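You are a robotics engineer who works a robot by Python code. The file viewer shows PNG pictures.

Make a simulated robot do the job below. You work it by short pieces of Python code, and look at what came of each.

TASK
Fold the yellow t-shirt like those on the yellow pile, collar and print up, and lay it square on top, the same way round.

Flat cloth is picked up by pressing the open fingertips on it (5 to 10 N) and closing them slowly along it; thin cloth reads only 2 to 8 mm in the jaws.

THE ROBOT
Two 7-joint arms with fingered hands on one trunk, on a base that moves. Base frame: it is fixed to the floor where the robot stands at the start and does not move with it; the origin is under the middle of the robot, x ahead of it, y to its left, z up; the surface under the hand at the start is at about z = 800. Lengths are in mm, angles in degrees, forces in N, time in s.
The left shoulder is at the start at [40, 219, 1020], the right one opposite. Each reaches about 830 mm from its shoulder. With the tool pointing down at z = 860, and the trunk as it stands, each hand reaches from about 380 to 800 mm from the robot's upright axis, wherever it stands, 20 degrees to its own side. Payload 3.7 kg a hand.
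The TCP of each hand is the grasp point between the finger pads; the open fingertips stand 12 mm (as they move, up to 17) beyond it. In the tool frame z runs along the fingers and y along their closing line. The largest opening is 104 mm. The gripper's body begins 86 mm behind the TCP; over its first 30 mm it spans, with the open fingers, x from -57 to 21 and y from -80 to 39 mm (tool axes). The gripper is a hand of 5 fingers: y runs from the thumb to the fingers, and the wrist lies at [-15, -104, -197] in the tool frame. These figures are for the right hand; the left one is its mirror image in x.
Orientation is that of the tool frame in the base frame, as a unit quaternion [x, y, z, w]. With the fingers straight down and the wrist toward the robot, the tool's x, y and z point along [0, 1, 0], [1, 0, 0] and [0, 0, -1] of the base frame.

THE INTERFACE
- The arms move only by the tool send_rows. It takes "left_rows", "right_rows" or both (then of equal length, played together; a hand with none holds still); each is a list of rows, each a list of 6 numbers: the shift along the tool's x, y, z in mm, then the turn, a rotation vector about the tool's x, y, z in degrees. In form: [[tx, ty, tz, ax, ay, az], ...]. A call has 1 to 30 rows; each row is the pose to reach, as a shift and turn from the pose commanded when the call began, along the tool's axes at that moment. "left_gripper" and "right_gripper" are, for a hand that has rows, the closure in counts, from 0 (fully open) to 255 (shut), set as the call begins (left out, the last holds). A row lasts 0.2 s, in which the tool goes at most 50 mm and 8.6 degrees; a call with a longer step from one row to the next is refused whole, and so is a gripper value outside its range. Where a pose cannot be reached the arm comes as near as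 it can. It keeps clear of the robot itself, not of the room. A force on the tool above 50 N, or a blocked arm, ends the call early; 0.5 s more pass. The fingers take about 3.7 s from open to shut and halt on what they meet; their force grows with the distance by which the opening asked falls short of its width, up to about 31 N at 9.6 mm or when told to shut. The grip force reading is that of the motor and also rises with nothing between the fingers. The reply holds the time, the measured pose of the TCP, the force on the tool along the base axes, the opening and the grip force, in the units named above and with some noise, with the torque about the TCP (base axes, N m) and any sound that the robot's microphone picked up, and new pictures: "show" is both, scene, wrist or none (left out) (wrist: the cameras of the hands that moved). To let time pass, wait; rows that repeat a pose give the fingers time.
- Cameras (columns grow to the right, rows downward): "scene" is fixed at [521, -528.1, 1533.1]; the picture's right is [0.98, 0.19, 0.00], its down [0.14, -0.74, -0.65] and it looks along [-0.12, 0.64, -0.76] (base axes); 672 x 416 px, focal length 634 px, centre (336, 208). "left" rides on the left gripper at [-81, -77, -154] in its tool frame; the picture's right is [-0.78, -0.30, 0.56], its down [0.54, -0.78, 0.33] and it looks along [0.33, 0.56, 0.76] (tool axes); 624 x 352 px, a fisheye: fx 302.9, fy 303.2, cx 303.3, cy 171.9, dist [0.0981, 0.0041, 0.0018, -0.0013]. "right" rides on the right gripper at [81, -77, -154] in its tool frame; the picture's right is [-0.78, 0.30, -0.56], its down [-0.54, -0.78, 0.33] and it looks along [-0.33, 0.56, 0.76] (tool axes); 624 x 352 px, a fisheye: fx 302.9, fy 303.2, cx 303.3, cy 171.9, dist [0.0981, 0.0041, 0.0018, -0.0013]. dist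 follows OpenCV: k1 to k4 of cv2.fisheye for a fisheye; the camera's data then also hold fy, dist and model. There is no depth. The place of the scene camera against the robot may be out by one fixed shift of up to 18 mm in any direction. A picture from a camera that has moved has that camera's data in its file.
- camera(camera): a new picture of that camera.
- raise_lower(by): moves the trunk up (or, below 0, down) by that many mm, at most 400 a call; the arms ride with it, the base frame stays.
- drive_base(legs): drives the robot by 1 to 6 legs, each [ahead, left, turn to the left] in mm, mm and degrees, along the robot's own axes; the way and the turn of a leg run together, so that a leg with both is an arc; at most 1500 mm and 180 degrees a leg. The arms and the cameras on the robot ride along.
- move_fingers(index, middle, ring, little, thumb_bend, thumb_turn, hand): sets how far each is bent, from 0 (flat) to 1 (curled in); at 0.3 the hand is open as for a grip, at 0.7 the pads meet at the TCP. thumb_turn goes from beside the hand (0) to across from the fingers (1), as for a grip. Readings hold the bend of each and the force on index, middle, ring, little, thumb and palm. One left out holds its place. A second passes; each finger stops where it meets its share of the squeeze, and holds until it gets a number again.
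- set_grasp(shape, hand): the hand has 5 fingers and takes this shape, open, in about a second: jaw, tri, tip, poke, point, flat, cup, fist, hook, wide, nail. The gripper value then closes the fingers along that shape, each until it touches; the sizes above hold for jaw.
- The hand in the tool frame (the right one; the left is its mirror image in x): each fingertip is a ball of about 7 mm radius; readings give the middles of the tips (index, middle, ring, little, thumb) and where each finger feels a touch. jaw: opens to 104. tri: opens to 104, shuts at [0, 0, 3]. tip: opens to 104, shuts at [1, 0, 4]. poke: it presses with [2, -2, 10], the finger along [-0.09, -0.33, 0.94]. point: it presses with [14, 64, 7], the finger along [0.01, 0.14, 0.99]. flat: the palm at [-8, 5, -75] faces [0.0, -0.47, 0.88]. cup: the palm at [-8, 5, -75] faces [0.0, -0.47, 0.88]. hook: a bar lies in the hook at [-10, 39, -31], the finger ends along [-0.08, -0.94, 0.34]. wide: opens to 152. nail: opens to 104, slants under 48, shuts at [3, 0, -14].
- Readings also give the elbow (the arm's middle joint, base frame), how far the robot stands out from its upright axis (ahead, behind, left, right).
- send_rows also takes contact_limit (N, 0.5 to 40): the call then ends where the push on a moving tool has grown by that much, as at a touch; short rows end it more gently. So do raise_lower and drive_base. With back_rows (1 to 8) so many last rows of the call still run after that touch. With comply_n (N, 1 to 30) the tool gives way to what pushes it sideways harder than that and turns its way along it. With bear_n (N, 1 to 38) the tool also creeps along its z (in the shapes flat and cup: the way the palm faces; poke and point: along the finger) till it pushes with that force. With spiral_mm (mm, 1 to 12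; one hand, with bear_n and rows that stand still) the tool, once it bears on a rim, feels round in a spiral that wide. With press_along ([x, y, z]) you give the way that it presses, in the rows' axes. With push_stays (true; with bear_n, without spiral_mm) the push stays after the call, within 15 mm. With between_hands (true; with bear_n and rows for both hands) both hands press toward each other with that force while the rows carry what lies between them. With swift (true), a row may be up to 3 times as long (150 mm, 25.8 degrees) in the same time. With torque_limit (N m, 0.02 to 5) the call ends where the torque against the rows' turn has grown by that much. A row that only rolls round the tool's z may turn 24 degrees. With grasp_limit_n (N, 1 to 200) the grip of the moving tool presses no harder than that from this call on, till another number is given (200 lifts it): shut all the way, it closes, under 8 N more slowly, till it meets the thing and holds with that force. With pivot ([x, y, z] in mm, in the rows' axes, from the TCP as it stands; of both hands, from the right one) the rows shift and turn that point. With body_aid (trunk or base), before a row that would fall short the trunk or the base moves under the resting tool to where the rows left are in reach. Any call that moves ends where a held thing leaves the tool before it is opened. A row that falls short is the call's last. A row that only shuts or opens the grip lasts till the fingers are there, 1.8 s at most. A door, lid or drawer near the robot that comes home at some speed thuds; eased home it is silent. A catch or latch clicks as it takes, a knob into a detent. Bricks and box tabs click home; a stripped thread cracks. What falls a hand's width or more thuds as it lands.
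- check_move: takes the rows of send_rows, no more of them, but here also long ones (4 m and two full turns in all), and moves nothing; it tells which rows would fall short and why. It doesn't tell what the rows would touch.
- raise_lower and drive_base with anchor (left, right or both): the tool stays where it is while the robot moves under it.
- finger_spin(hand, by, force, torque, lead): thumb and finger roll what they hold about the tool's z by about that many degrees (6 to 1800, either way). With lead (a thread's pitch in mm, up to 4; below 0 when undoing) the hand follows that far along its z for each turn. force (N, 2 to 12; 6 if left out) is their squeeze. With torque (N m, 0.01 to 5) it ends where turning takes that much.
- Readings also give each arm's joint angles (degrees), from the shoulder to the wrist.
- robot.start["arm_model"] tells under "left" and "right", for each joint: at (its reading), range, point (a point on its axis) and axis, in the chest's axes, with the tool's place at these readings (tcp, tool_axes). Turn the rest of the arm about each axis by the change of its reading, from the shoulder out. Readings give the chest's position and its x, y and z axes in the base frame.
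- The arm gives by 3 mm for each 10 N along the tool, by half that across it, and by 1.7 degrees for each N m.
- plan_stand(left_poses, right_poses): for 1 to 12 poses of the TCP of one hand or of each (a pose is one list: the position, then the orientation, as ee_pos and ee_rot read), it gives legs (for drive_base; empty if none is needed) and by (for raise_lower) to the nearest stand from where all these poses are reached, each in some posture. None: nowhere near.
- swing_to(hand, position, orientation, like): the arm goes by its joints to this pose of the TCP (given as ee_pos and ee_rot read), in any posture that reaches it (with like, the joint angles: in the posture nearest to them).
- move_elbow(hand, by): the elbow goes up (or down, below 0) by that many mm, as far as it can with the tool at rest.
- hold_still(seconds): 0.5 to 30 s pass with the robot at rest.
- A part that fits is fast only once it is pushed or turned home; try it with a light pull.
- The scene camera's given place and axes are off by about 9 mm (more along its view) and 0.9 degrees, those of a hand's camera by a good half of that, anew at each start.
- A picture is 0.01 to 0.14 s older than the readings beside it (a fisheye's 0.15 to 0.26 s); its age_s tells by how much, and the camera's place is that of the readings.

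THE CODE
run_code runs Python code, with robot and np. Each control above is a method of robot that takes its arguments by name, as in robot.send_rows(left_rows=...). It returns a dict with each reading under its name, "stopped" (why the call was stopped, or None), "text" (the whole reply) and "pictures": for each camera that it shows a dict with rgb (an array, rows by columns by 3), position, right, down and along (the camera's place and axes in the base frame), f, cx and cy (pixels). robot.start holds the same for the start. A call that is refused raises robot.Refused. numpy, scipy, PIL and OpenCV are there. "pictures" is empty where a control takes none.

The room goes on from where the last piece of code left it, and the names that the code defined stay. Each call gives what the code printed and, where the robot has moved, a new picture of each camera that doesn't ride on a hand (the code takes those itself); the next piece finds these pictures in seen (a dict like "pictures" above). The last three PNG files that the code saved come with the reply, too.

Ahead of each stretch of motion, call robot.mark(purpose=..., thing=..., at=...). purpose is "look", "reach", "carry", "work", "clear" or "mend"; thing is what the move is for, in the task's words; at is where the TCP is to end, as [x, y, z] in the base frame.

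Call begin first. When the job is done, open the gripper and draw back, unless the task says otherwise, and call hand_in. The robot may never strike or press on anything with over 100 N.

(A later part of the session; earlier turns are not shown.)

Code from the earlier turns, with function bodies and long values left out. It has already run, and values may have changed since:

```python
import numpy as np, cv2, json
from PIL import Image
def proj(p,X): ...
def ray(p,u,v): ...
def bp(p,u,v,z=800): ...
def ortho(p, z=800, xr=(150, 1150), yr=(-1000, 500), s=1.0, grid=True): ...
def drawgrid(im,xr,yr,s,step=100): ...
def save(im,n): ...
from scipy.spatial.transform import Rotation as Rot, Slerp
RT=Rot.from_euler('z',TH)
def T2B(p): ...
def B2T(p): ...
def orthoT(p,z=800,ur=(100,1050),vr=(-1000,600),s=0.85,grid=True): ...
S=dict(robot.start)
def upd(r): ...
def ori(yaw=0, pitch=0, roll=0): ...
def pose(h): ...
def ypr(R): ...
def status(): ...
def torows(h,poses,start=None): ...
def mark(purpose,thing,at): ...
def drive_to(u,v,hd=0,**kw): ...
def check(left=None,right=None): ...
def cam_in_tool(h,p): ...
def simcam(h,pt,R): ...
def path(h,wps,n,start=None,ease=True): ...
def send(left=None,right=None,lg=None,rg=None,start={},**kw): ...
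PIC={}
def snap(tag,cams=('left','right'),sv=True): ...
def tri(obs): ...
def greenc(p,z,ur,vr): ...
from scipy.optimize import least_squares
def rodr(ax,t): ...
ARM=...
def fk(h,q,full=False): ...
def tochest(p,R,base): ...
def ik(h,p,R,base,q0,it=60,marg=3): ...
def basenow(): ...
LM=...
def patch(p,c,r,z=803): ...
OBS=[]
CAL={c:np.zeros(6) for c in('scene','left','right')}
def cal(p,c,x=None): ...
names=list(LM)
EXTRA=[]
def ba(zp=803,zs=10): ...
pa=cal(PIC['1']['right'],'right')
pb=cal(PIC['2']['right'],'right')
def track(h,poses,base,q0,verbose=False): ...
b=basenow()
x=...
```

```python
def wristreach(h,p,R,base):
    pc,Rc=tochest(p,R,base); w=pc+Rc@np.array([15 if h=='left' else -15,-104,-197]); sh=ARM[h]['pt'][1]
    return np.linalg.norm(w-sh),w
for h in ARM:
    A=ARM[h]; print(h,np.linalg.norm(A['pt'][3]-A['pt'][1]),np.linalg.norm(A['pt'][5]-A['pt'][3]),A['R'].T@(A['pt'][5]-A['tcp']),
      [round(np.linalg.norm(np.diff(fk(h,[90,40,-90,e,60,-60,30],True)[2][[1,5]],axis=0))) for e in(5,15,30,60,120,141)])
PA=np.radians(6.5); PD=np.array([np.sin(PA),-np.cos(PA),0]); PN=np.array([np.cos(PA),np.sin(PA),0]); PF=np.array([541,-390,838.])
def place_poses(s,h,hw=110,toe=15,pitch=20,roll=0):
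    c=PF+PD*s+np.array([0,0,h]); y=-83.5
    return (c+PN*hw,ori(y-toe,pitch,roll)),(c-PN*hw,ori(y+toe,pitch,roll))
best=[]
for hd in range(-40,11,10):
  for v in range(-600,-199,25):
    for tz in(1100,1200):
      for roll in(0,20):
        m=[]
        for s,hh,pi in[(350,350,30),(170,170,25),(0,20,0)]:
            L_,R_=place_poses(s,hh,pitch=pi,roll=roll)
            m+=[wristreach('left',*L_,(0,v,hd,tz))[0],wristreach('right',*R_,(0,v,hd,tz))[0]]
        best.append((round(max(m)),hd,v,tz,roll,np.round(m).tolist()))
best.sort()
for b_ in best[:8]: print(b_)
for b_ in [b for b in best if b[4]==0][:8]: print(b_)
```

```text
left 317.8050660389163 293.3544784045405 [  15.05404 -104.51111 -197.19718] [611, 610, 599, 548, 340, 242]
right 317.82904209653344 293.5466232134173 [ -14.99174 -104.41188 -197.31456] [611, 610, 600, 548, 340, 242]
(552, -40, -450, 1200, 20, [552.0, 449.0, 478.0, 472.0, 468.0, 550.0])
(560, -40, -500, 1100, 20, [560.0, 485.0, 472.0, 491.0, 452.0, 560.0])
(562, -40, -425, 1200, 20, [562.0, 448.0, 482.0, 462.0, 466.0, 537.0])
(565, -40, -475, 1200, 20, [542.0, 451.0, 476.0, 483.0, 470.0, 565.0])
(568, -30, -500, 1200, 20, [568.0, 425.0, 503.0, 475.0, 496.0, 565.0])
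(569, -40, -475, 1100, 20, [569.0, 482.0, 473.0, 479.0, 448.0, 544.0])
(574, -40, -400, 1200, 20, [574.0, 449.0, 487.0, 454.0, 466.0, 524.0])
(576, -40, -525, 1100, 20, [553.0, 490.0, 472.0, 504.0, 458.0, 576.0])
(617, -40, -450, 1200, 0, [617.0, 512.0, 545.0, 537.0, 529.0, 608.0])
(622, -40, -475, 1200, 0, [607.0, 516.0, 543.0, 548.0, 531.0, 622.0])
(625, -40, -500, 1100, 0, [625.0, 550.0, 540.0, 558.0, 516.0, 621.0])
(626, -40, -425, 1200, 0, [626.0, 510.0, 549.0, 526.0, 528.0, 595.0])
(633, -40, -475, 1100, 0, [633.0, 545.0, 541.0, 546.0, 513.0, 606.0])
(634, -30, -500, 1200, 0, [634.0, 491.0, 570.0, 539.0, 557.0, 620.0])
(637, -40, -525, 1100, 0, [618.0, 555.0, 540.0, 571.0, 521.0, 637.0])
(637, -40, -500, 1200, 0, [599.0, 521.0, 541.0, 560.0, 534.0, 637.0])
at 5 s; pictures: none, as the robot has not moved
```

```python
b=basenow(); q0=np.array(S['right_joint angles'])
for tgt in [([423,-266,900],ori()),([423,-266,960],ori()),([430,-280,1000],ori(0,15))]:
  for like in([95,80,-95,125,60,-65,55],[120,80,-120,125,60,-60,55]):
    q1,e,_=ik('right',*tgt,b,like)
    p0=fk('right',q0)[0]; p1=fk('right',q1)[0]; dev=[]; pts=[]
    for t in np.linspace(0,1,11):
        p,R=fk('right',q0+(q1-q0)*t); d=(p1-p0)/np.linalg.norm(p1-p0); w=p-p0; dev.append(np.linalg.norm(w-d*np.clip(w@d,0,np.linalg.norm(p1-p0)))); pts.append(np.round(p+[b[0],b[1],b[3]]).astype(int).tolist())
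    print(tgt[0],np.round(q1),round(max(dev)),pts)
r=check(right=[([423,-266,900],ori())],left=[([423,350,900],ori())])
```

```text
[423, -266, 900] [104.  81. -88. 128.  74. -76.  49.] 335 [[412, -512, 1100], [476, -410, 1109], [500, -307, 1148], [499, -239, 1209], [498, -221, 1267], [512, -244, 1295], [541, -282, 1272], [563, -310, 1198], [557, -313, 1092], [509, -295, 984], [421, -267, 900]]
[423, -266, 900] [ 128.   80. -115.  128.   75.  -72.   50.] 333 [[412, -512, 1100], [473, -412, 1109], [496, -312, 1146], [497, -242, 1204], [496, -220, 1260], [512, -239, 1287], [540, -274, 1266], [562, -302, 1196], [556, -308, 1092], [508, -293, 984], [421, -267, 900]]
[423, -266, 960] [111.  78. -83. 123.  82. -84.  46.] 356 [[412, -512, 1100], [477, -406, 1121], [498, -302, 1175], [491, -237, 1251], [483, -227, 1321], [495, -259, 1355], [526, -303, 1333], [553, -330, 1258], [552, -326, 1150], [507, -300, 1042], [421, -267, 960]]
[423, -266, 960] [ 134.   77. -110.  123.   84.  -79.   47.] 352 [[412, -512, 1100], [473, -409, 1120], [494, -306, 1171], [489, -239, 1243], [483, -225, 1311], [496, -252, 1346], [525, -293, 1327], [552, -320, 1256], [551, -321, 1151], [506, -298, 1043], [421, -267, 960]]
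[430, -280, 1000] [113.  84. -81. 129.  75. -76.  46.] 339 [[412, -512, 1100], [473, -410, 1119], [491, -309, 1171], [480, -244, 1245], [465, -229, 1315], [466, -257, 1355], [488, -299, 1347], [514, -329, 1289], [522, -332, 1195], [494, -312, 1091], [428, -281, 1000]]
[430, -280, 1000] [ 138.   84. -107.  129.   76.  -74.   47.] 336 [[412, -512, 1100], [470, -413, 1120], [488, -314, 1171], [478, -248, 1242], [464, -231, 1311], [466, -255, 1352], [486, -295, 1345], [512, -325, 1289], [520, -331, 1196], [493, -312, 1092], [428, -282, 1000]]
every row is in reach
left fingertips at the last pose, as now bent (base frame): [[577.0, 128.0, 898.0], [585.0, 143.0, 897.0], [592.0, 158.0, 901.0], [595.0, 173.0, 920.0], [472.0, 179.0, 898.0]]
right fingertips at the last pose, as now bent (base frame): [[341.0, -429.0, 898.0], [335.0, -445.0, 897.0], [328.0, -461.0, 901.0], [320.0, -474.0, 920.0], [231.0, -388.0, 898.0]]
at 5 s; pictures: scene
```

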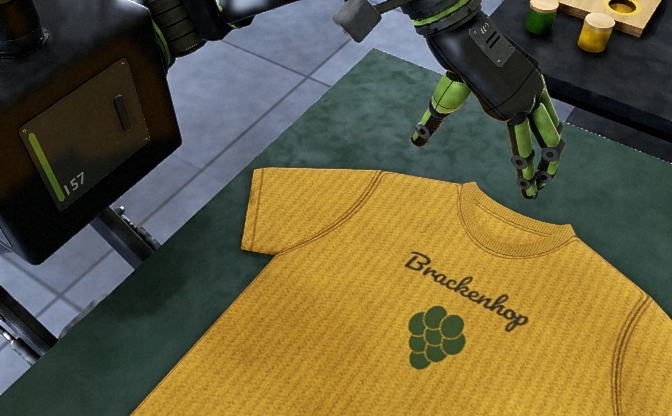

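```python
def swing(h,p,R,like=None):
    kw=dict(hand=h,position=[float(x) for x in T2B(p)],orientation=[float(x) for x in (RT*R).as_quat()])
    if like is not None: kw['like']=[float(x) for x in like]
    r=upd(robot.swing_to(**kw)); print([l for l in r['text'].split('\n') if not l.startswith(('left_','right_','t:','trunk','robot x','stands','chest'))]); return r
mark('reach','yellow t-shirt',[423,-266,822])
try:
    r=swing('right',[423,-266,950],ori(0,10),like=[105,82,-88,130,68,-72,48])
except robot.Refused as e: print('refused',e)
status()
```

```text
[]
left [ 556.3  158.4 1102.7] [ 0.1  0.3 -0.2] F [0.1 0.2 0.1] w 103.6 gf 0.2 ff [0.1, 0.1, 0.1, 0.1, 0.1, 0.0] q [115.  25. -74.  77.  76. -98.  50.] elb [ 309.  384. 1149.]
right [ 422.9 -265.8  950.4] [-0.2  9.7  0.1] F [ 0.2 -0.1  0.1] w 103.6 gf 0.0 ff [0.0, 0.0, 0.1, 0.0, 0.0, 0.0] q [106.  84. -81. 132.  72. -76.  50.] elb [  96. -484. 1038.]
base [ 3.  46.2] 0.2 chest z 1019.2 t 9.9 stopped None
at 10 s; pictures: scene
```

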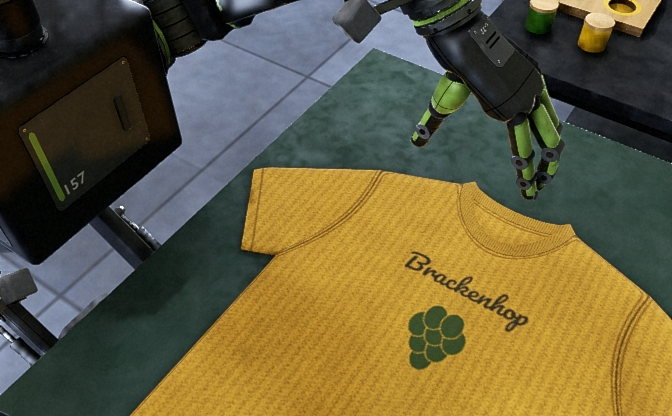

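```python
mark('reach','yellow t-shirt',[423,348,822])
r=send(left=path('left',[([440,325,950],ori()),([423,348,850],ori())],11),right=path('right',[([423,-264,850],ori())],11),lg=115,rg=115)
status(); print(S['left_fingertips'],S['right_fingertips'])
p=snap('3',sv=True); PIC['3']['scene']=robot.camera(camera='scene')['pictures']['scene']
ST={'3':dict(S)}
```

```text
["left joints allow a turn about the tool's z of: [210.0, -120.0]", "right joints allow a turn about the tool's z of: [120.0, -210.0]"]
left [422.6 349.3 850.4] [ 0.2  0.3 -0.1] F [0.1 0.  0. ] w 57.4 gf 0.1 ff [0.0, 0.0, 0.0, 0.1, 0.0, 0.0] q [ 84.  80. -77. 131.  64. -72.  54.] elb [ 115.  576. 1016.]
right [ 423.8 -264.   849.4] [0.4 0.3 0.1] F [ 0.2 -0.1  0.3] w 57.4 gf 0.1 ff [0.0, 0.0, 0.0, 0.0, 0.1, 0.0] q [ 94.  82. -88. 130.  66. -69.  52.] elb [ 107. -483. 1025.]
base [ 3.  46.2] 0.2 chest z 1019.0 t 13.3 stopped None
[[-5.6, 35.8, 4.3], [10.8, 34.5, 3.6], [26.6, 36.3, -0.2], [42.2, 37.6, -11.7], [-0.1, -36.4, 2.9]] [[6.0, 35.8, 3.4], [-10.4, 35.9, 4.2], [-27.3, 36.8, -0.2], [-43.5, 38.1, -12.1], [0.2, -36.9, 2.7]]
at 13 s; pictures: scene, left_3.png, right_3.png
```

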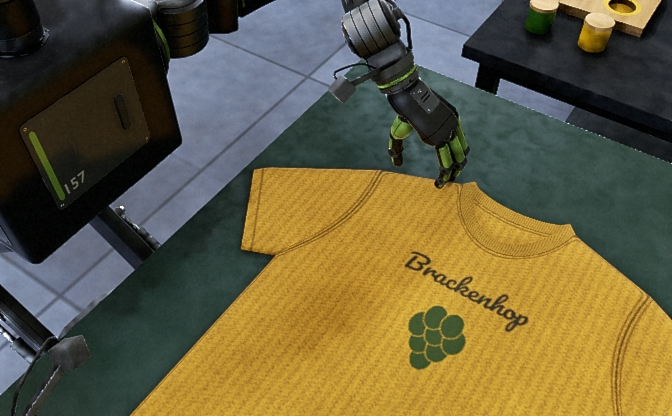

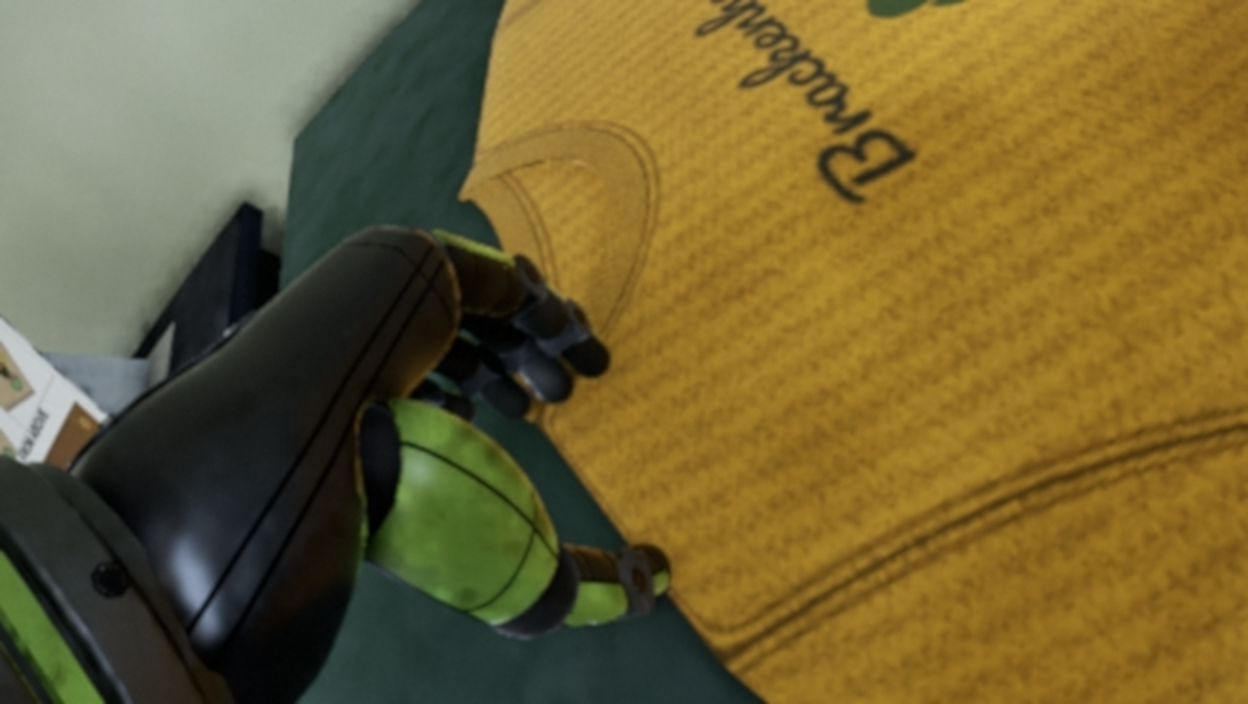

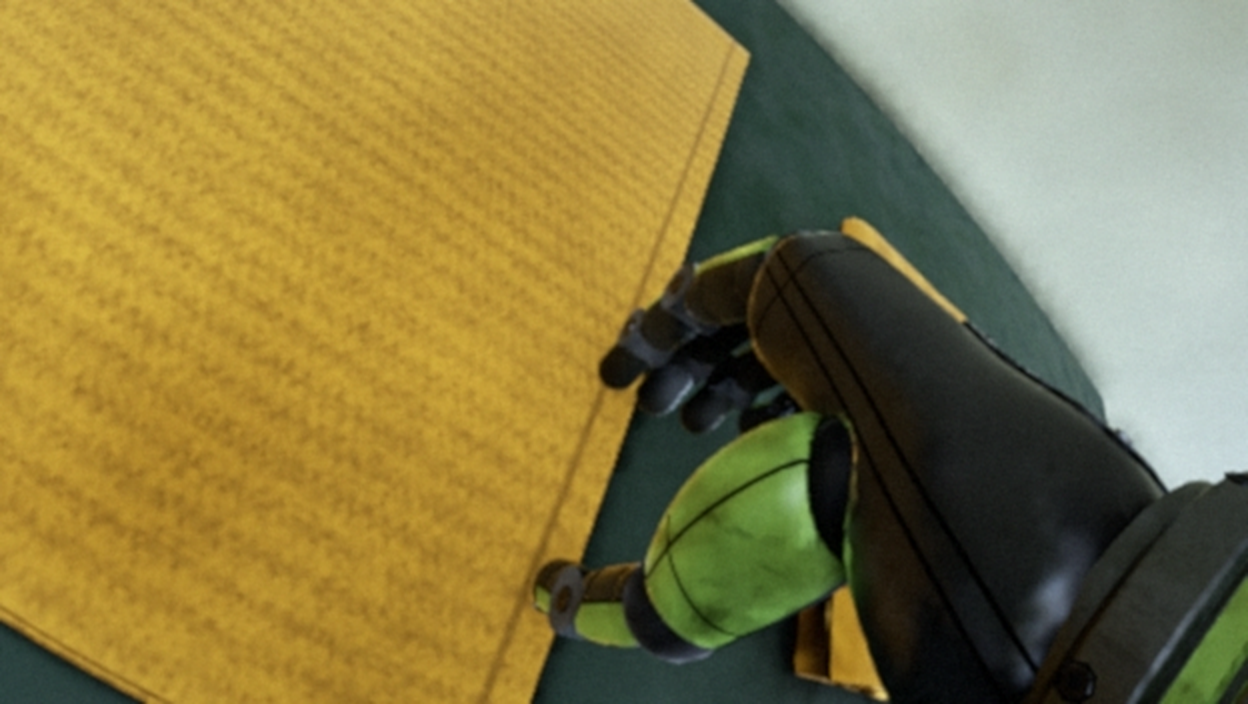

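```python
def tips(h,s=None):
    s=S if s is None else s
    return B2T(np.array(s[h+'_ee_pos'])+Rot.from_quat(s[h+'_ee_rot']).apply(s[h+'_fingertips']))
def view(tag,c,z,ur,vr,s=2.0,pts=None,polys=None):
    im=orthoT(cal(PIC[tag][c],c),z,ur,vr,s)
    f=lambda p:(int(round((vr[1]-p[1])*s)),int(round((ur[1]-p[0])*s)))
    if pts is not None:
        for p in pts: cv2.circle(im,f(p),int(7*s),(255,0,0),1)
    for pl in (polys or []):
        cv2.polylines(im,[np.array([f(p) for p in pl],np.int32)],True,(0,255,255),1)
    return im
a=view('3','left',812,(300,700),(150,450),2,tips('left')); b_=view('3','right',812,(300,700),(-380,-80),2,tips('right'))
save(np.hstack([a,b_]),'cmp.png')
ims=[]
for c in('left','right','scene'):
    im=cv2.resize(PIC['3'][c]['rgb'],None,fx=4,fy=4,interpolation=cv2.INTER_CUBIC)
    h='left' if c=='scene' else c
    uv=(proj(cal(PIC['3'][c],c),T2B(tips(h)))+0.5)*4-0.5
    for q in uv: cv2.circle(im,tuple(int(x) for x in q),4,(255,0,0),-1)
    m=uv.mean(0).astype(int); ims.append(im[max(m[1]-300,0):max(m[1]-300,0)+660,m[0]-220:m[0]+220][:600])
save(np.hstack([np.pad(i,((0,600-i.shape[0]),(0,0),(0,0))) for i in ims]),'cmp2.png')
```

```text
at 13 s; pictures: cmp.png, cmp2.png
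```

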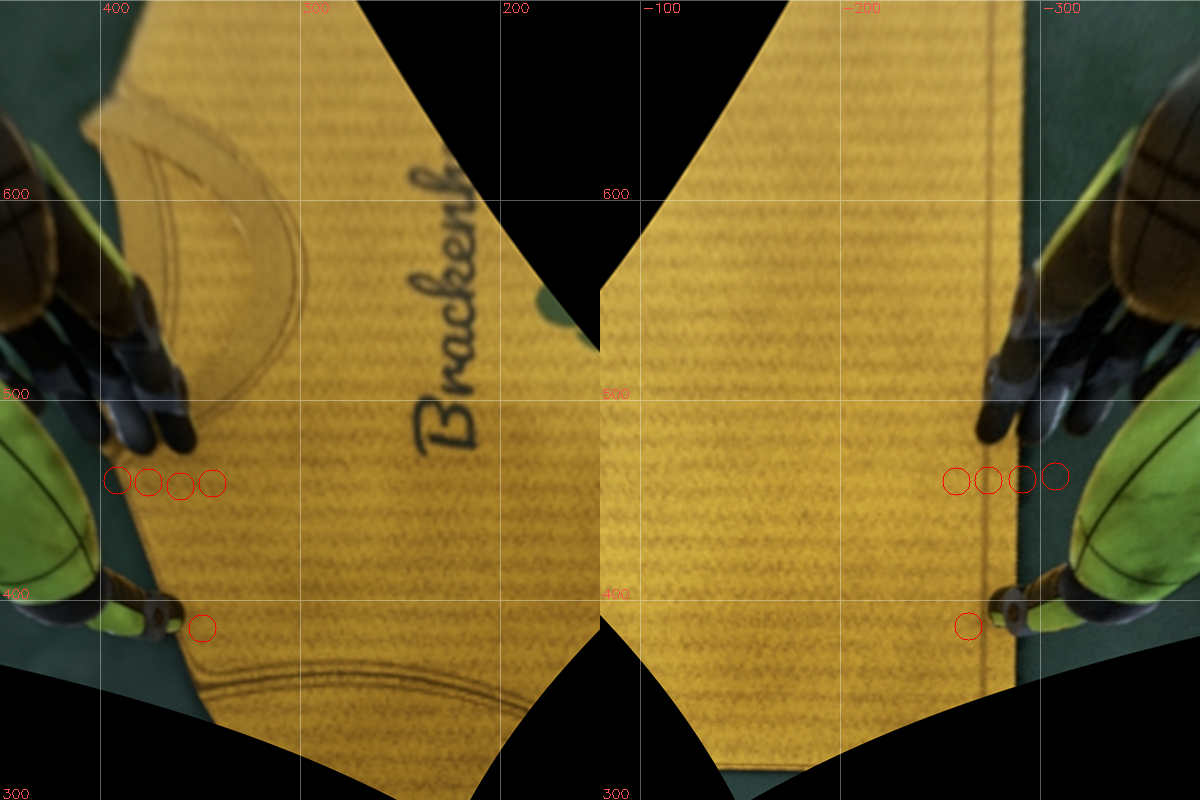

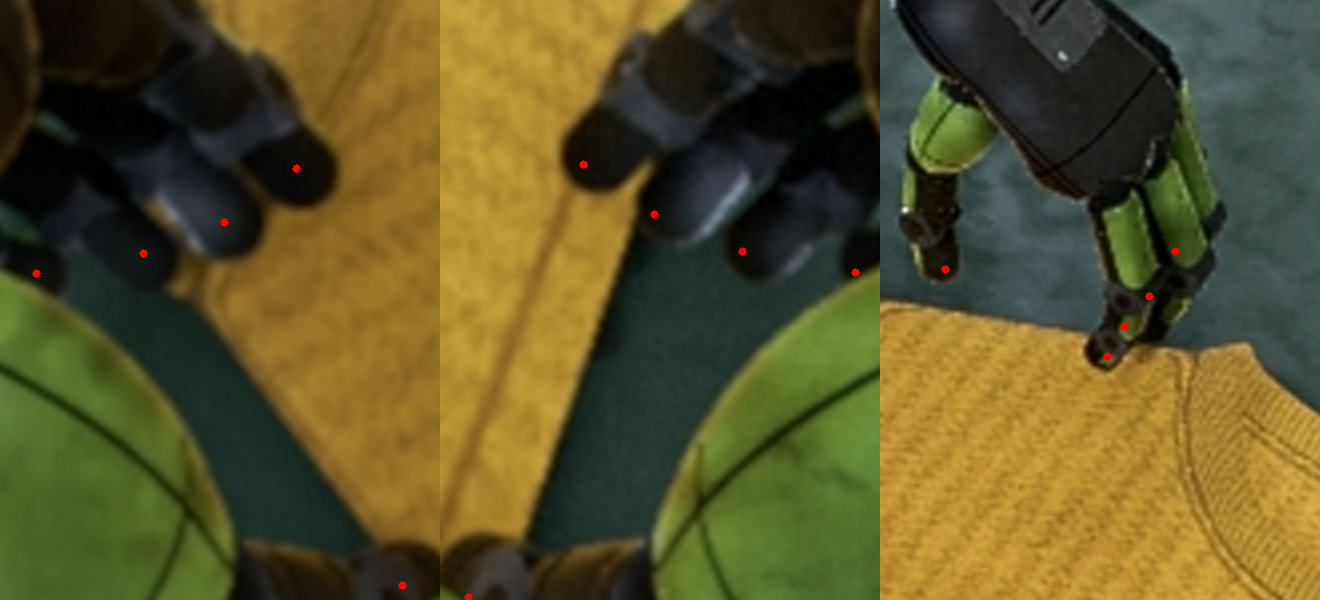

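```python
r=send(left=path('left',[([423,344,828],ori()),([423,344,805],ori())],8,ease=False),right=path('right',[([423,-264,828],ori()),([423,-264,805],ori())],8,ease=False),contact_limit=3)
status()
Z=[[0,0,0,0,0,0]]
def still(n,hands=('left','right'),g=None,**kw):
    for h in hands:
        kw[h+'_rows']=Z*n
        if g is not None: kw[h+'_gripper']=int(g)
    r=upd(robot.send_rows(**kw))
    extra=[l for l in r['text'].split('\n') if not l.startswith(('left_','right_','t:','trunk','robot x','stands','chest','left joints','right joints'))]
    if extra: print(extra)
    return r
r=still(4,bear_n=7); status(); print(r['text'])
```

```text
["left joints allow a turn about the tool's z of: [220.0, -110.0]", "right joints allow a turn about the tool's z of: [120.0, -210.0]", "stopped in row 8 (left hand): the force on the tool changed by as much as was asked; the commanded pose now lies on the row's line, as far along as the tool got"]
left [423.4 343.5 817.6] [-0.2 -0.3  0. ] F [ 0.2 -0.   1.2] w 57.7 gf 0.0 ff [0.0, 0.0, 0.1, 0.0, 0.0, 0.0] q [ 79.  79. -79. 131.  59. -69.  56.] elb [ 120.  575. 1009.]
right [ 422.8 -264.5  815.9] [-0.3 -0.1 -0.1] F [0.3 0.  1.2] w 57.4 gf 0.0 ff [0.0, 0.0, 0.0, 0.0, 0.0, 0.1] q [ 89.  82. -90. 130.  60. -66.  55.] elb [ 108. -483. 1019.]
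base [ 3.  46.2] 0.2 chest z 1019.0 t 15.6 stopped stopped in row 8 (left hand): the force on the tool changed by as much as was asked; the commanded pose now lies on the row's line, as far along as the tool got
left [423.4 343.6 816.8] [-0.3  0.4  0.2] F [ 0.6 -0.4  6.7] w 57.4 gf 0.0 ff [0.0, 0.1, 0.0, 0.0, 0.0, 0.0] q [ 79.  79. -79. 131.  58. -69.  57.] elb [ 120.  575. 1008.]
right [ 422.9 -264.8  815. ] [-0.3  0.2 -0.1] F [0.3 0.1 7. ] w 57.4 gf 0.1 ff [0.0, 0.0, 0.0, 0.0, 0.0, 0.1] q [ 89.  82. -90. 130.  59. -65.  55.] elb [ 108. -483. 1018.]
base [ 3.  46.2] 0.2 chest z 1019.1 t 16.6 stopped None
t: 16.6
left_ee_pos: [524.5, 149.0, 816.8]
left_ee_rot: [0.836, 0.548, 0.003, 0.002]
left_ft_force: [0.4, -0.6, 6.7]
left_mean force: [0.31, -0.3, 4.24]
left_ft_torque: [-0.09, -0.18, -0.04]
left_grip_width: 57.4
left_grasp_force: 0.0
left_shape: jaw
left_bend: [0.48, 0.48, 0.48, 0.48, 0.47, 1.0]
left_finger forces: [0.0, 0.1, 0.0, 0.0, 0.0, 0.0]
left_fingertips: [[-5.6, 35.8, 4.3], [10.7, 34.2, 4.2], [26.6, 36.3, -0.2], [42.2, 37.6, -11.7], [-0.1, -36.4, 2.9]]
left_joint angles: [78.9, 79.3, -79.4, 130.9, 57.8, -68.7, 56.6]
left_elbow: [337.0, 480.8, 1008.2]
right_ee_pos: [284.4, -410.0, 815.0]
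right_ee_rot: [0.836, 0.548, 0.0, 0.002]
right_ft_force: [0.3, 0.0, 7.0]
right_mean force: [0.26, 0.02, 4.45]
right_ft_torque: [-0.01, 0.03, 0.02]
right_grip_width: 57.4
right_grasp_force: 0.1
right_shape: jaw
right_bend: [0.48, 0.48, 0.48, 0.48, 0.48, 1.0]
right_finger forces: [0.0, 0.0, 0.0, 0.0, 0.0, 0.1]
right_fingertips: [[6.0, 35.8, 3.4], [-10.7, 34.9, 3.4], [-27.3, 36.8, -0.2], [-43.5, 38.1, -12.1], [0.2, -36.9, 2.7]]
right_joint angles: [88.8, 81.9, -90.4, 129.8, 59.1, -65.4, 55.1]
right_elbow: [-91.1, -486.0, 1018.0]
left joints allow a turn about the tool's z of: [220.0, -110.0]
right joints allow a turn about the tool's z of: [120.0, -210.0]
trunk travel left (down, up): [-257.0, 215.0]
robot x, y, heading: [21.0, 41.3, -23.0]
stands out: [490.0, 420.0, 590.0, 600.0]
chest position: [20.8, 42.9, 1019.1]
chest axes: [[0.9196, -0.3929, 0.0009], [0.3929, 0.9196, 0.0], [-0.0008, 0.0003, 1.0]]
at 17 s; pictures: scene
```

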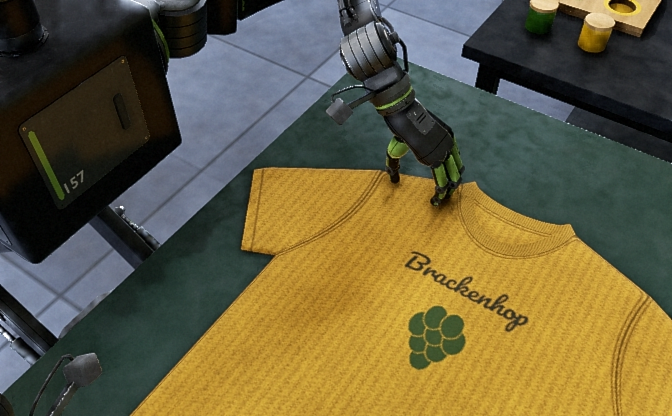

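```python
r=upd(robot.send_rows(left_rows=[[0,0,0,-1.2,0,0]]*13,right_rows=Z*13,left_gripper=255,right_gripper=255,bear_n=7))
status(); print(r['text'])
p=snap('4')
```

```text
left [422.9 343.6 817.1] [-0.4  1.4  0. ] F [-0.4 -1.1  6.8] w 0.0 gf 31.2 ff [0.1, 0.0, 0.0, 0.0, 0.0, 0.1] q [ 78.  80. -79. 132.  57. -68.  57.] elb [ 117.  575. 1008.]
right [ 422.3 -263.8  816. ] [-0.3  0.1 -0.1] F [-0.8 -0.   5.3] w 0.0 gf 30.9 ff [0.0, 0.1, 0.0, 0.1, 0.1, 0.0] q [ 89.  82. -90. 130.  59. -66.  55.] elb [ 108. -483. 1018.]
base [ 3.  46.2] 0.2 chest z 1019.1 t 19.7 stopped None
t: 19.7
left_ee_pos: [524.0, 149.2, 817.1]
left_ee_rot: [0.837, 0.548, 0.007, 0.01]
left_ft_force: [-0.8, -0.8, 6.8]
left_mean force: [-0.04, -0.58, 7.14]
left_ft_torque: [-0.01, 0.03, -0.02]
left_grip_width: 0.0
left_grasp_force: 31.2
left_shape: jaw
left_bend: [0.7, 0.71, 0.72, 0.72, 0.67, 1.0]
left_finger forces: [0.1, 0.0, 0.0, 0.0, 0.0, 0.1]
left_fingertips: [[-6.0, 4.1, 3.5], [8.7, 3.5, 4.2], [28.7, -0.4, -0.3], [42.6, 1.8, -11.5], [-1.0, -13.3, 3.2]]
left_joint angles: [78.5, 79.9, -79.4, 131.6, 56.6, -67.8, 57.2]
left_elbow: [333.8, 483.0, 1007.9]
right_ee_pos: [284.2, -408.8, 816.0]
right_ee_rot: [0.836, 0.548, 0.0, 0.001]
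right_ft_force: [-0.7, 0.3, 5.3]
right_mean force: [0.29, 0.46, 7.25]
right_ft_torque: [0.04, 0.02, 0.02]
right_grip_width: 0.0
right_grasp_force: 30.9
right_shape: jaw
right_bend: [0.68, 0.7, 0.72, 0.72, 0.7, 1.0]
right_finger forces: [0.0, 0.1, 0.0, 0.1, 0.1, 0.0]
right_fingertips: [[5.8, 4.2, 5.6], [-13.2, 4.9, 3.9], [-27.5, -0.4, 1.2], [-43.5, 1.8, -12.4], [0.1, -9.8, 4.0]]
right_joint angles: [88.9, 81.9, -90.3, 129.9, 59.4, -65.6, 55.1]
right_elbow: [-91.1, -486.0, 1018.0]
left joints allow a turn about the tool's z of: [220.0, -110.0]
right joints allow a turn about the tool's z of: [120.0, -210.0]
trunk travel left (down, up): [-257.0, 215.0]
robot x, y, heading: [21.0, 41.3, -23.0]
stands out: [470.0, 420.0, 600.0, 600.0]
chest position: [20.7, 43.1, 1019.1]
chest axes: [[0.9196, -0.3928, 0.001], [0.3928, 0.9196, -0.0001], [-0.0009, 0.0005, 1.0]]
at 20 s; pictures: scene, left_4.png, right_4.png
```

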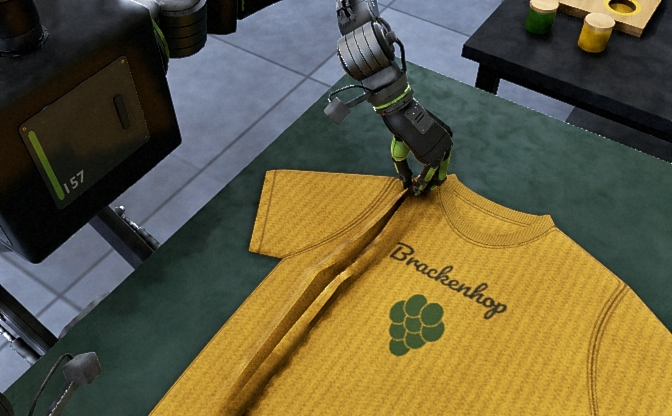

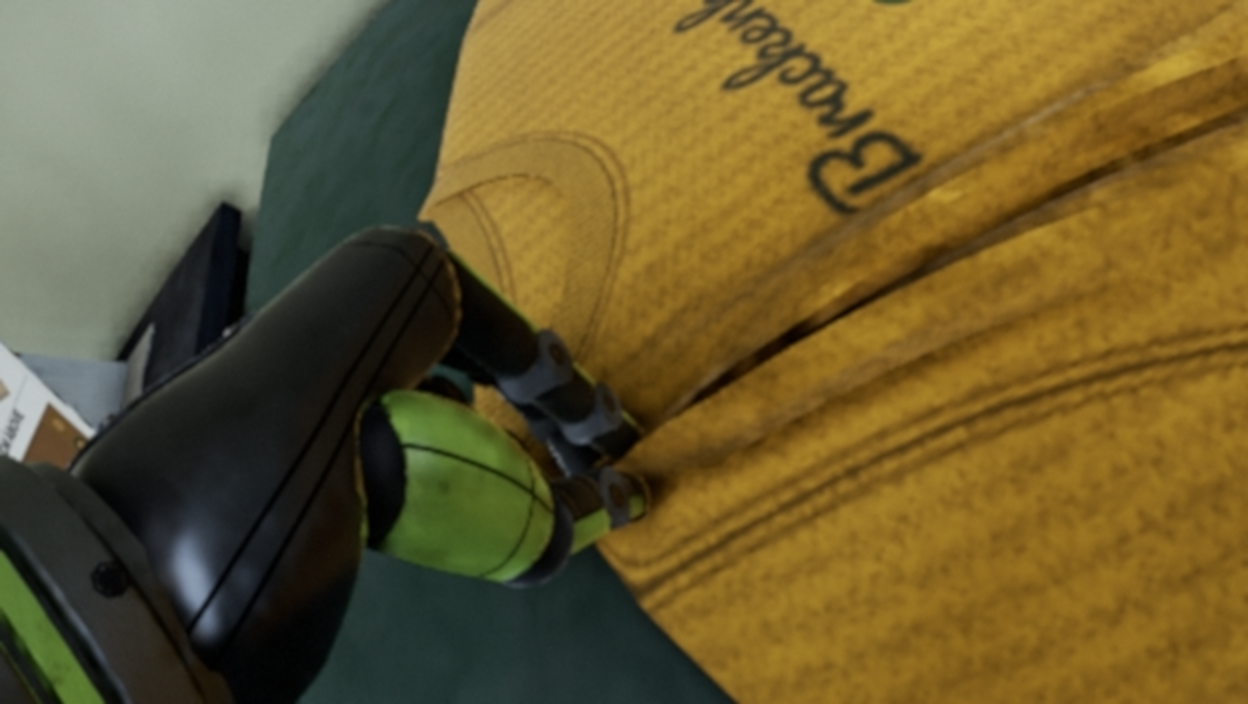

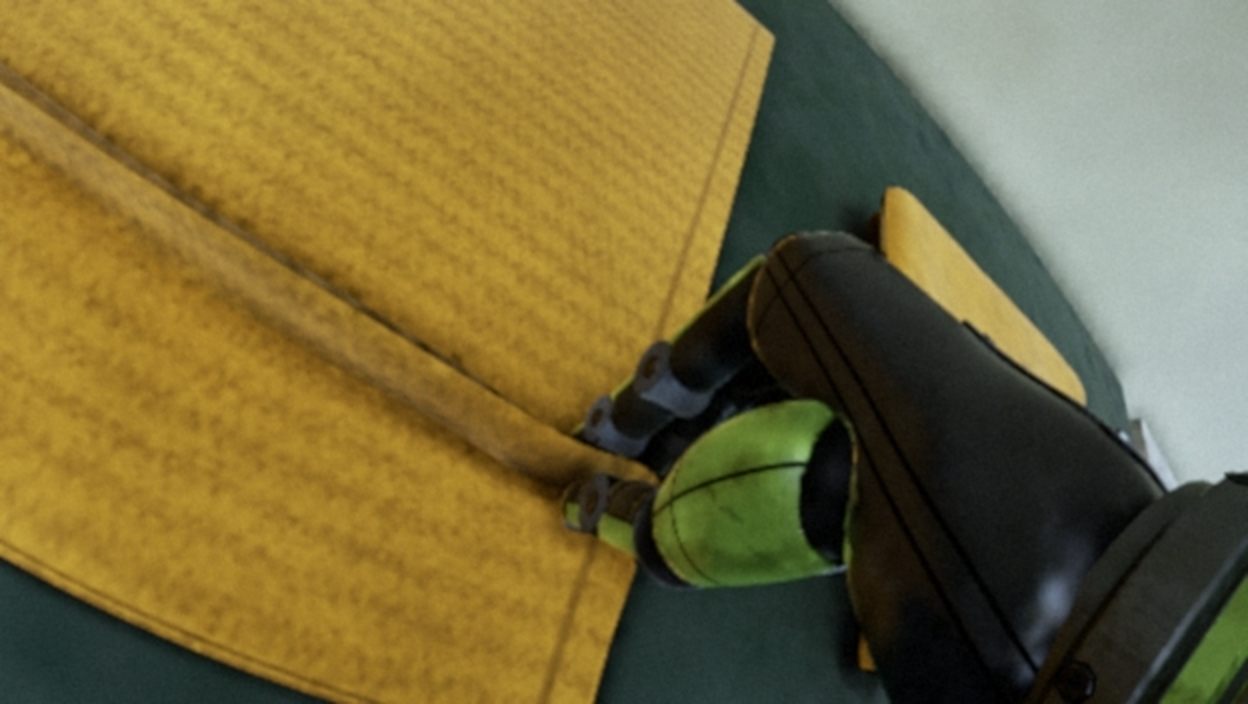

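```python
PIC['4']['scene']=seen['scene']; ST['4']=dict(S)
# fingertip centres seen in picture set 3 (offsets read from the overlay, in px of the 4x picture)
for c,offs in(('left',[(3,1),(1,-3),(-3,-4)]),('right',[(15,-10),(24,-8),(24,-8)])):
    T_=T2B(tips(c,ST['3']))
    for i,o in enumerate(offs):
        EXTRA.append((('3',c),T_[i],proj(cal(PIC['3'][c],c),T_[i])+np.array(o)/4,2.5))
# extra landmark matches from the close views
LMc={n:v for n,v in zip(names,x[19:].reshape(-1,2))}
def cpatch(key,c,r,z=812): return patch(cal(PIC[key[0]][key[1]],key[1]),c,r,z)
for key,n,rk in[(('3','left'),'B',('0','scene')),(('3','left'),'shN',('0','scene')),(('3','left'),'neck',('0','scene')),(('3','right'),'hemF',('1','right'))]:
    c=LMc[n]; r_=22 if n!='neck' else 30
    m=cv2.matchTemplate(cpatch(key,c,r_+20),cpatch(rk,c,r_),cv2.TM_CCOEFF_NORMED); _,sc,_,loc=cv2.minMaxLoc(m)
    pt=c+20-np.array([loc[1],loc[0]])/2; print(key,n,np.round(pt-c,1),round(sc,2))
    if sc>0.9 and n!='neck': OBS.append((key,n,proj(cal(PIC[key[0]][key[1]],key[1]),T2B([*pt,812]))))
x=ba(806,1.5); print({n:np.round(v,0).tolist() for n,v in zip(names,x[19:].reshape(-1,2))})
a=view('0','scene',806,(150,850),(-100,500),1.1); b_=view('4','scene',806,(150,850),(-100,500),1.1)
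save(np.hstack([a,b_]),'cmp.png')
save(view('4','right',806,(250,900),(-450,100),1.4),'cmp2.png')
```

```text
Traceback (most recent call last):
  File "code22", line 9, in <module>
    LMc={n:v for n,v in zip(names,x[19:].reshape(-1,2))}
                                  ~^^^^^
TypeError: 'int' object is not subscriptable
at 20 s; pictures: none, as the robot has not moved
```

```python
LMc={'B':np.array([491.,226]),'shN':np.array([351.,351]),'neck':np.array([565.,305]),'hemF':np.array([815.,-292])}
def cpatch(key,c,r,z=812): return patch(cal(PIC[key[0]][key[1]],key[1]),c,r,z)
for key,n,rk in[(('3','left'),'B',('0','scene')),(('3','left'),'shN',('0','scene')),(('3','left'),'neck',('0','scene')),(('3','right'),'hemF',('1','right'))]:
    c=LMc[n]; r_=22 if n!='neck' else 30
    m=cv2.matchTemplate(cpatch(key,c,r_+20),cpatch(rk,c,r_),cv2.TM_CCOEFF_NORMED); _,sc,_,loc=cv2.minMaxLoc(m)
    pt=c+20-np.array([loc[1],loc[0]])/2; print(key,n,np.round(pt-c,1),round(sc,2))
    if sc>0.9 and n!='neck': OBS.append((key,n,proj(cal(PIC[key[0]][key[1]],key[1]),T2B([*pt,812]))))
XB=ba(806,1.5); print({n:np.round(v,0).tolist() for n,v in zip(names,XB[19:].reshape(-1,2))})
a=view('0','scene',806,(150,850),(-100,500),1.1); b_=view('4','scene',806,(150,850),(-100,500),1.1)
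save(np.hstack([a,b_]),'cmp.png')
save(view('4','right',806,(250,900),(-450,100),1.4),'cmp2.png')
```

```text
('3', 'left') B [-2.   2.5] 0.99
('3', 'left') shN [7. 3.] 0.99
('3', 'left') neck [-3.  1.] 0.97
('3', 'right') hemF [-8.5 -2. ] 1.0
scene [-0.01  0.64  0.11 -1.53 -1.48  2.51]
left [-0.36 -0.28  0.01  2.92  0.67  3.59]
right [ 0.25  0.48  0.25 -2.45 -3.37  6.14]
z 806.3613628637794 cost 15.141277010499158 111
{'colF': [647.0, 415.0], 'colN': [492.0, 415.0], 'B': [493.0, 228.0], 'p': [644.0, 218.0], 'grape': [568.0, 138.0], 'slN1': [190.0, 244.0], 'slN2': [270.0, 111.0], 'apN': [318.0, 126.0], 'slF1': [934.0, 243.0], 'slF2': [872.0, 105.0], 'apF': [821.0, 124.0], 'hemF': [818.0, -295.0], 'hemN': [316.0, -291.0], 'shN': [359.0, 356.0], 'shF': [785.0, 352.0], 'neck': [569.0, 308.0]}
at 20 s; pictures: cmp.png, cmp2.png
```

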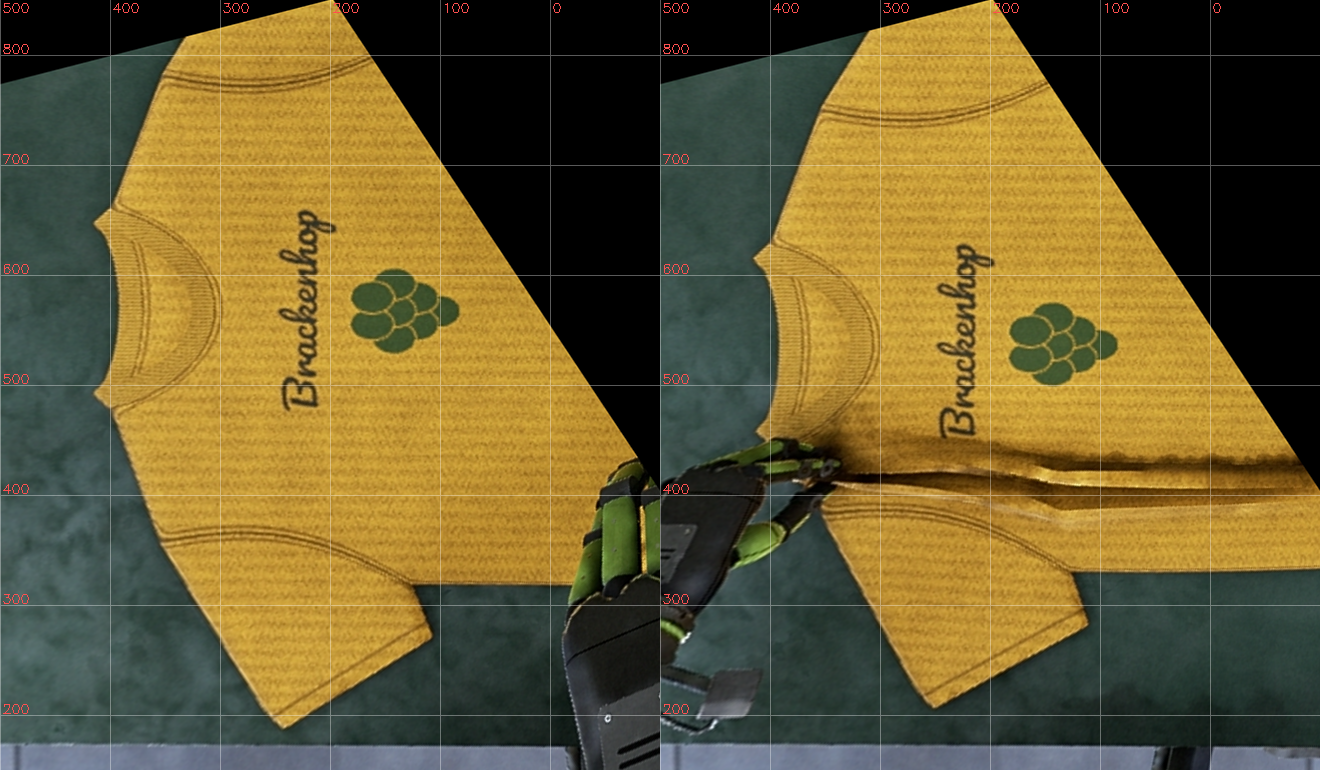

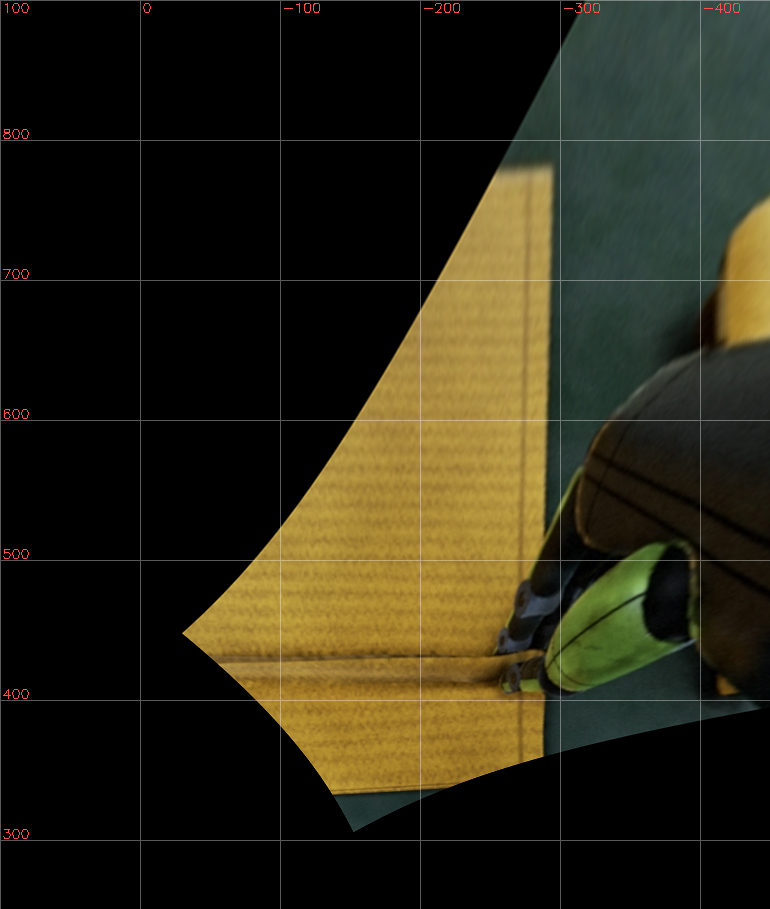

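```python
mark('work','yellow t-shirt',[595,344,1067])
r=send(left=path('left',[([440,344,850],ori(0,2)),([595,345,945],ori(0,10))],10),right=path('right',[([440,-264,849],ori(0,1)),([595,-266,944],ori(0,10))],10))
status()
def look(tag,cams=('left','right')):
    snap(tag,cams); PIC[tag]['scene']=robot.camera(camera='scene')['pictures']['scene']; ST[tag]=dict(S)
    p=PIC[tag]['scene']; Image.fromarray(p['rgb']).resize((1344,832),Image.LANCZOS).save(f'scene_{tag}.png')
look('5')
```

```text
["left joints allow a turn about the tool's z of: [110.0, -140.0]", "right joints allow a turn about the tool's z of: [140.0, -110.0]"]
left [596.1 345.9 938.7] [0.1 9.6 0.1] F [ 0.2 -0.7 -0.3] w 0.0 gf 31.0 ff [0.0, 0.0, 0.1, 0.0, 0.0, 0.0] q [ 91.  57. -73.  96.  63. -71.  40.] elb [ 231.  523. 1027.]
right [ 596.8 -265.6  939.8] [ 0.4 10.  -0. ] F [ 0.   1.  -0.3] w 0.0 gf 31.0 ff [0.0, 0.0, 0.0, 0.1, 0.1, 0.1] q [ 98.  60. -83.  96.  67. -66.  39.] elb [ 218. -435. 1047.]
base [ 3.  46.2] 0.2 chest z 1018.2 t 22.9 stopped None
at 23 s; pictures: scene, left_5.png, right_5.png, scene_5.png
```

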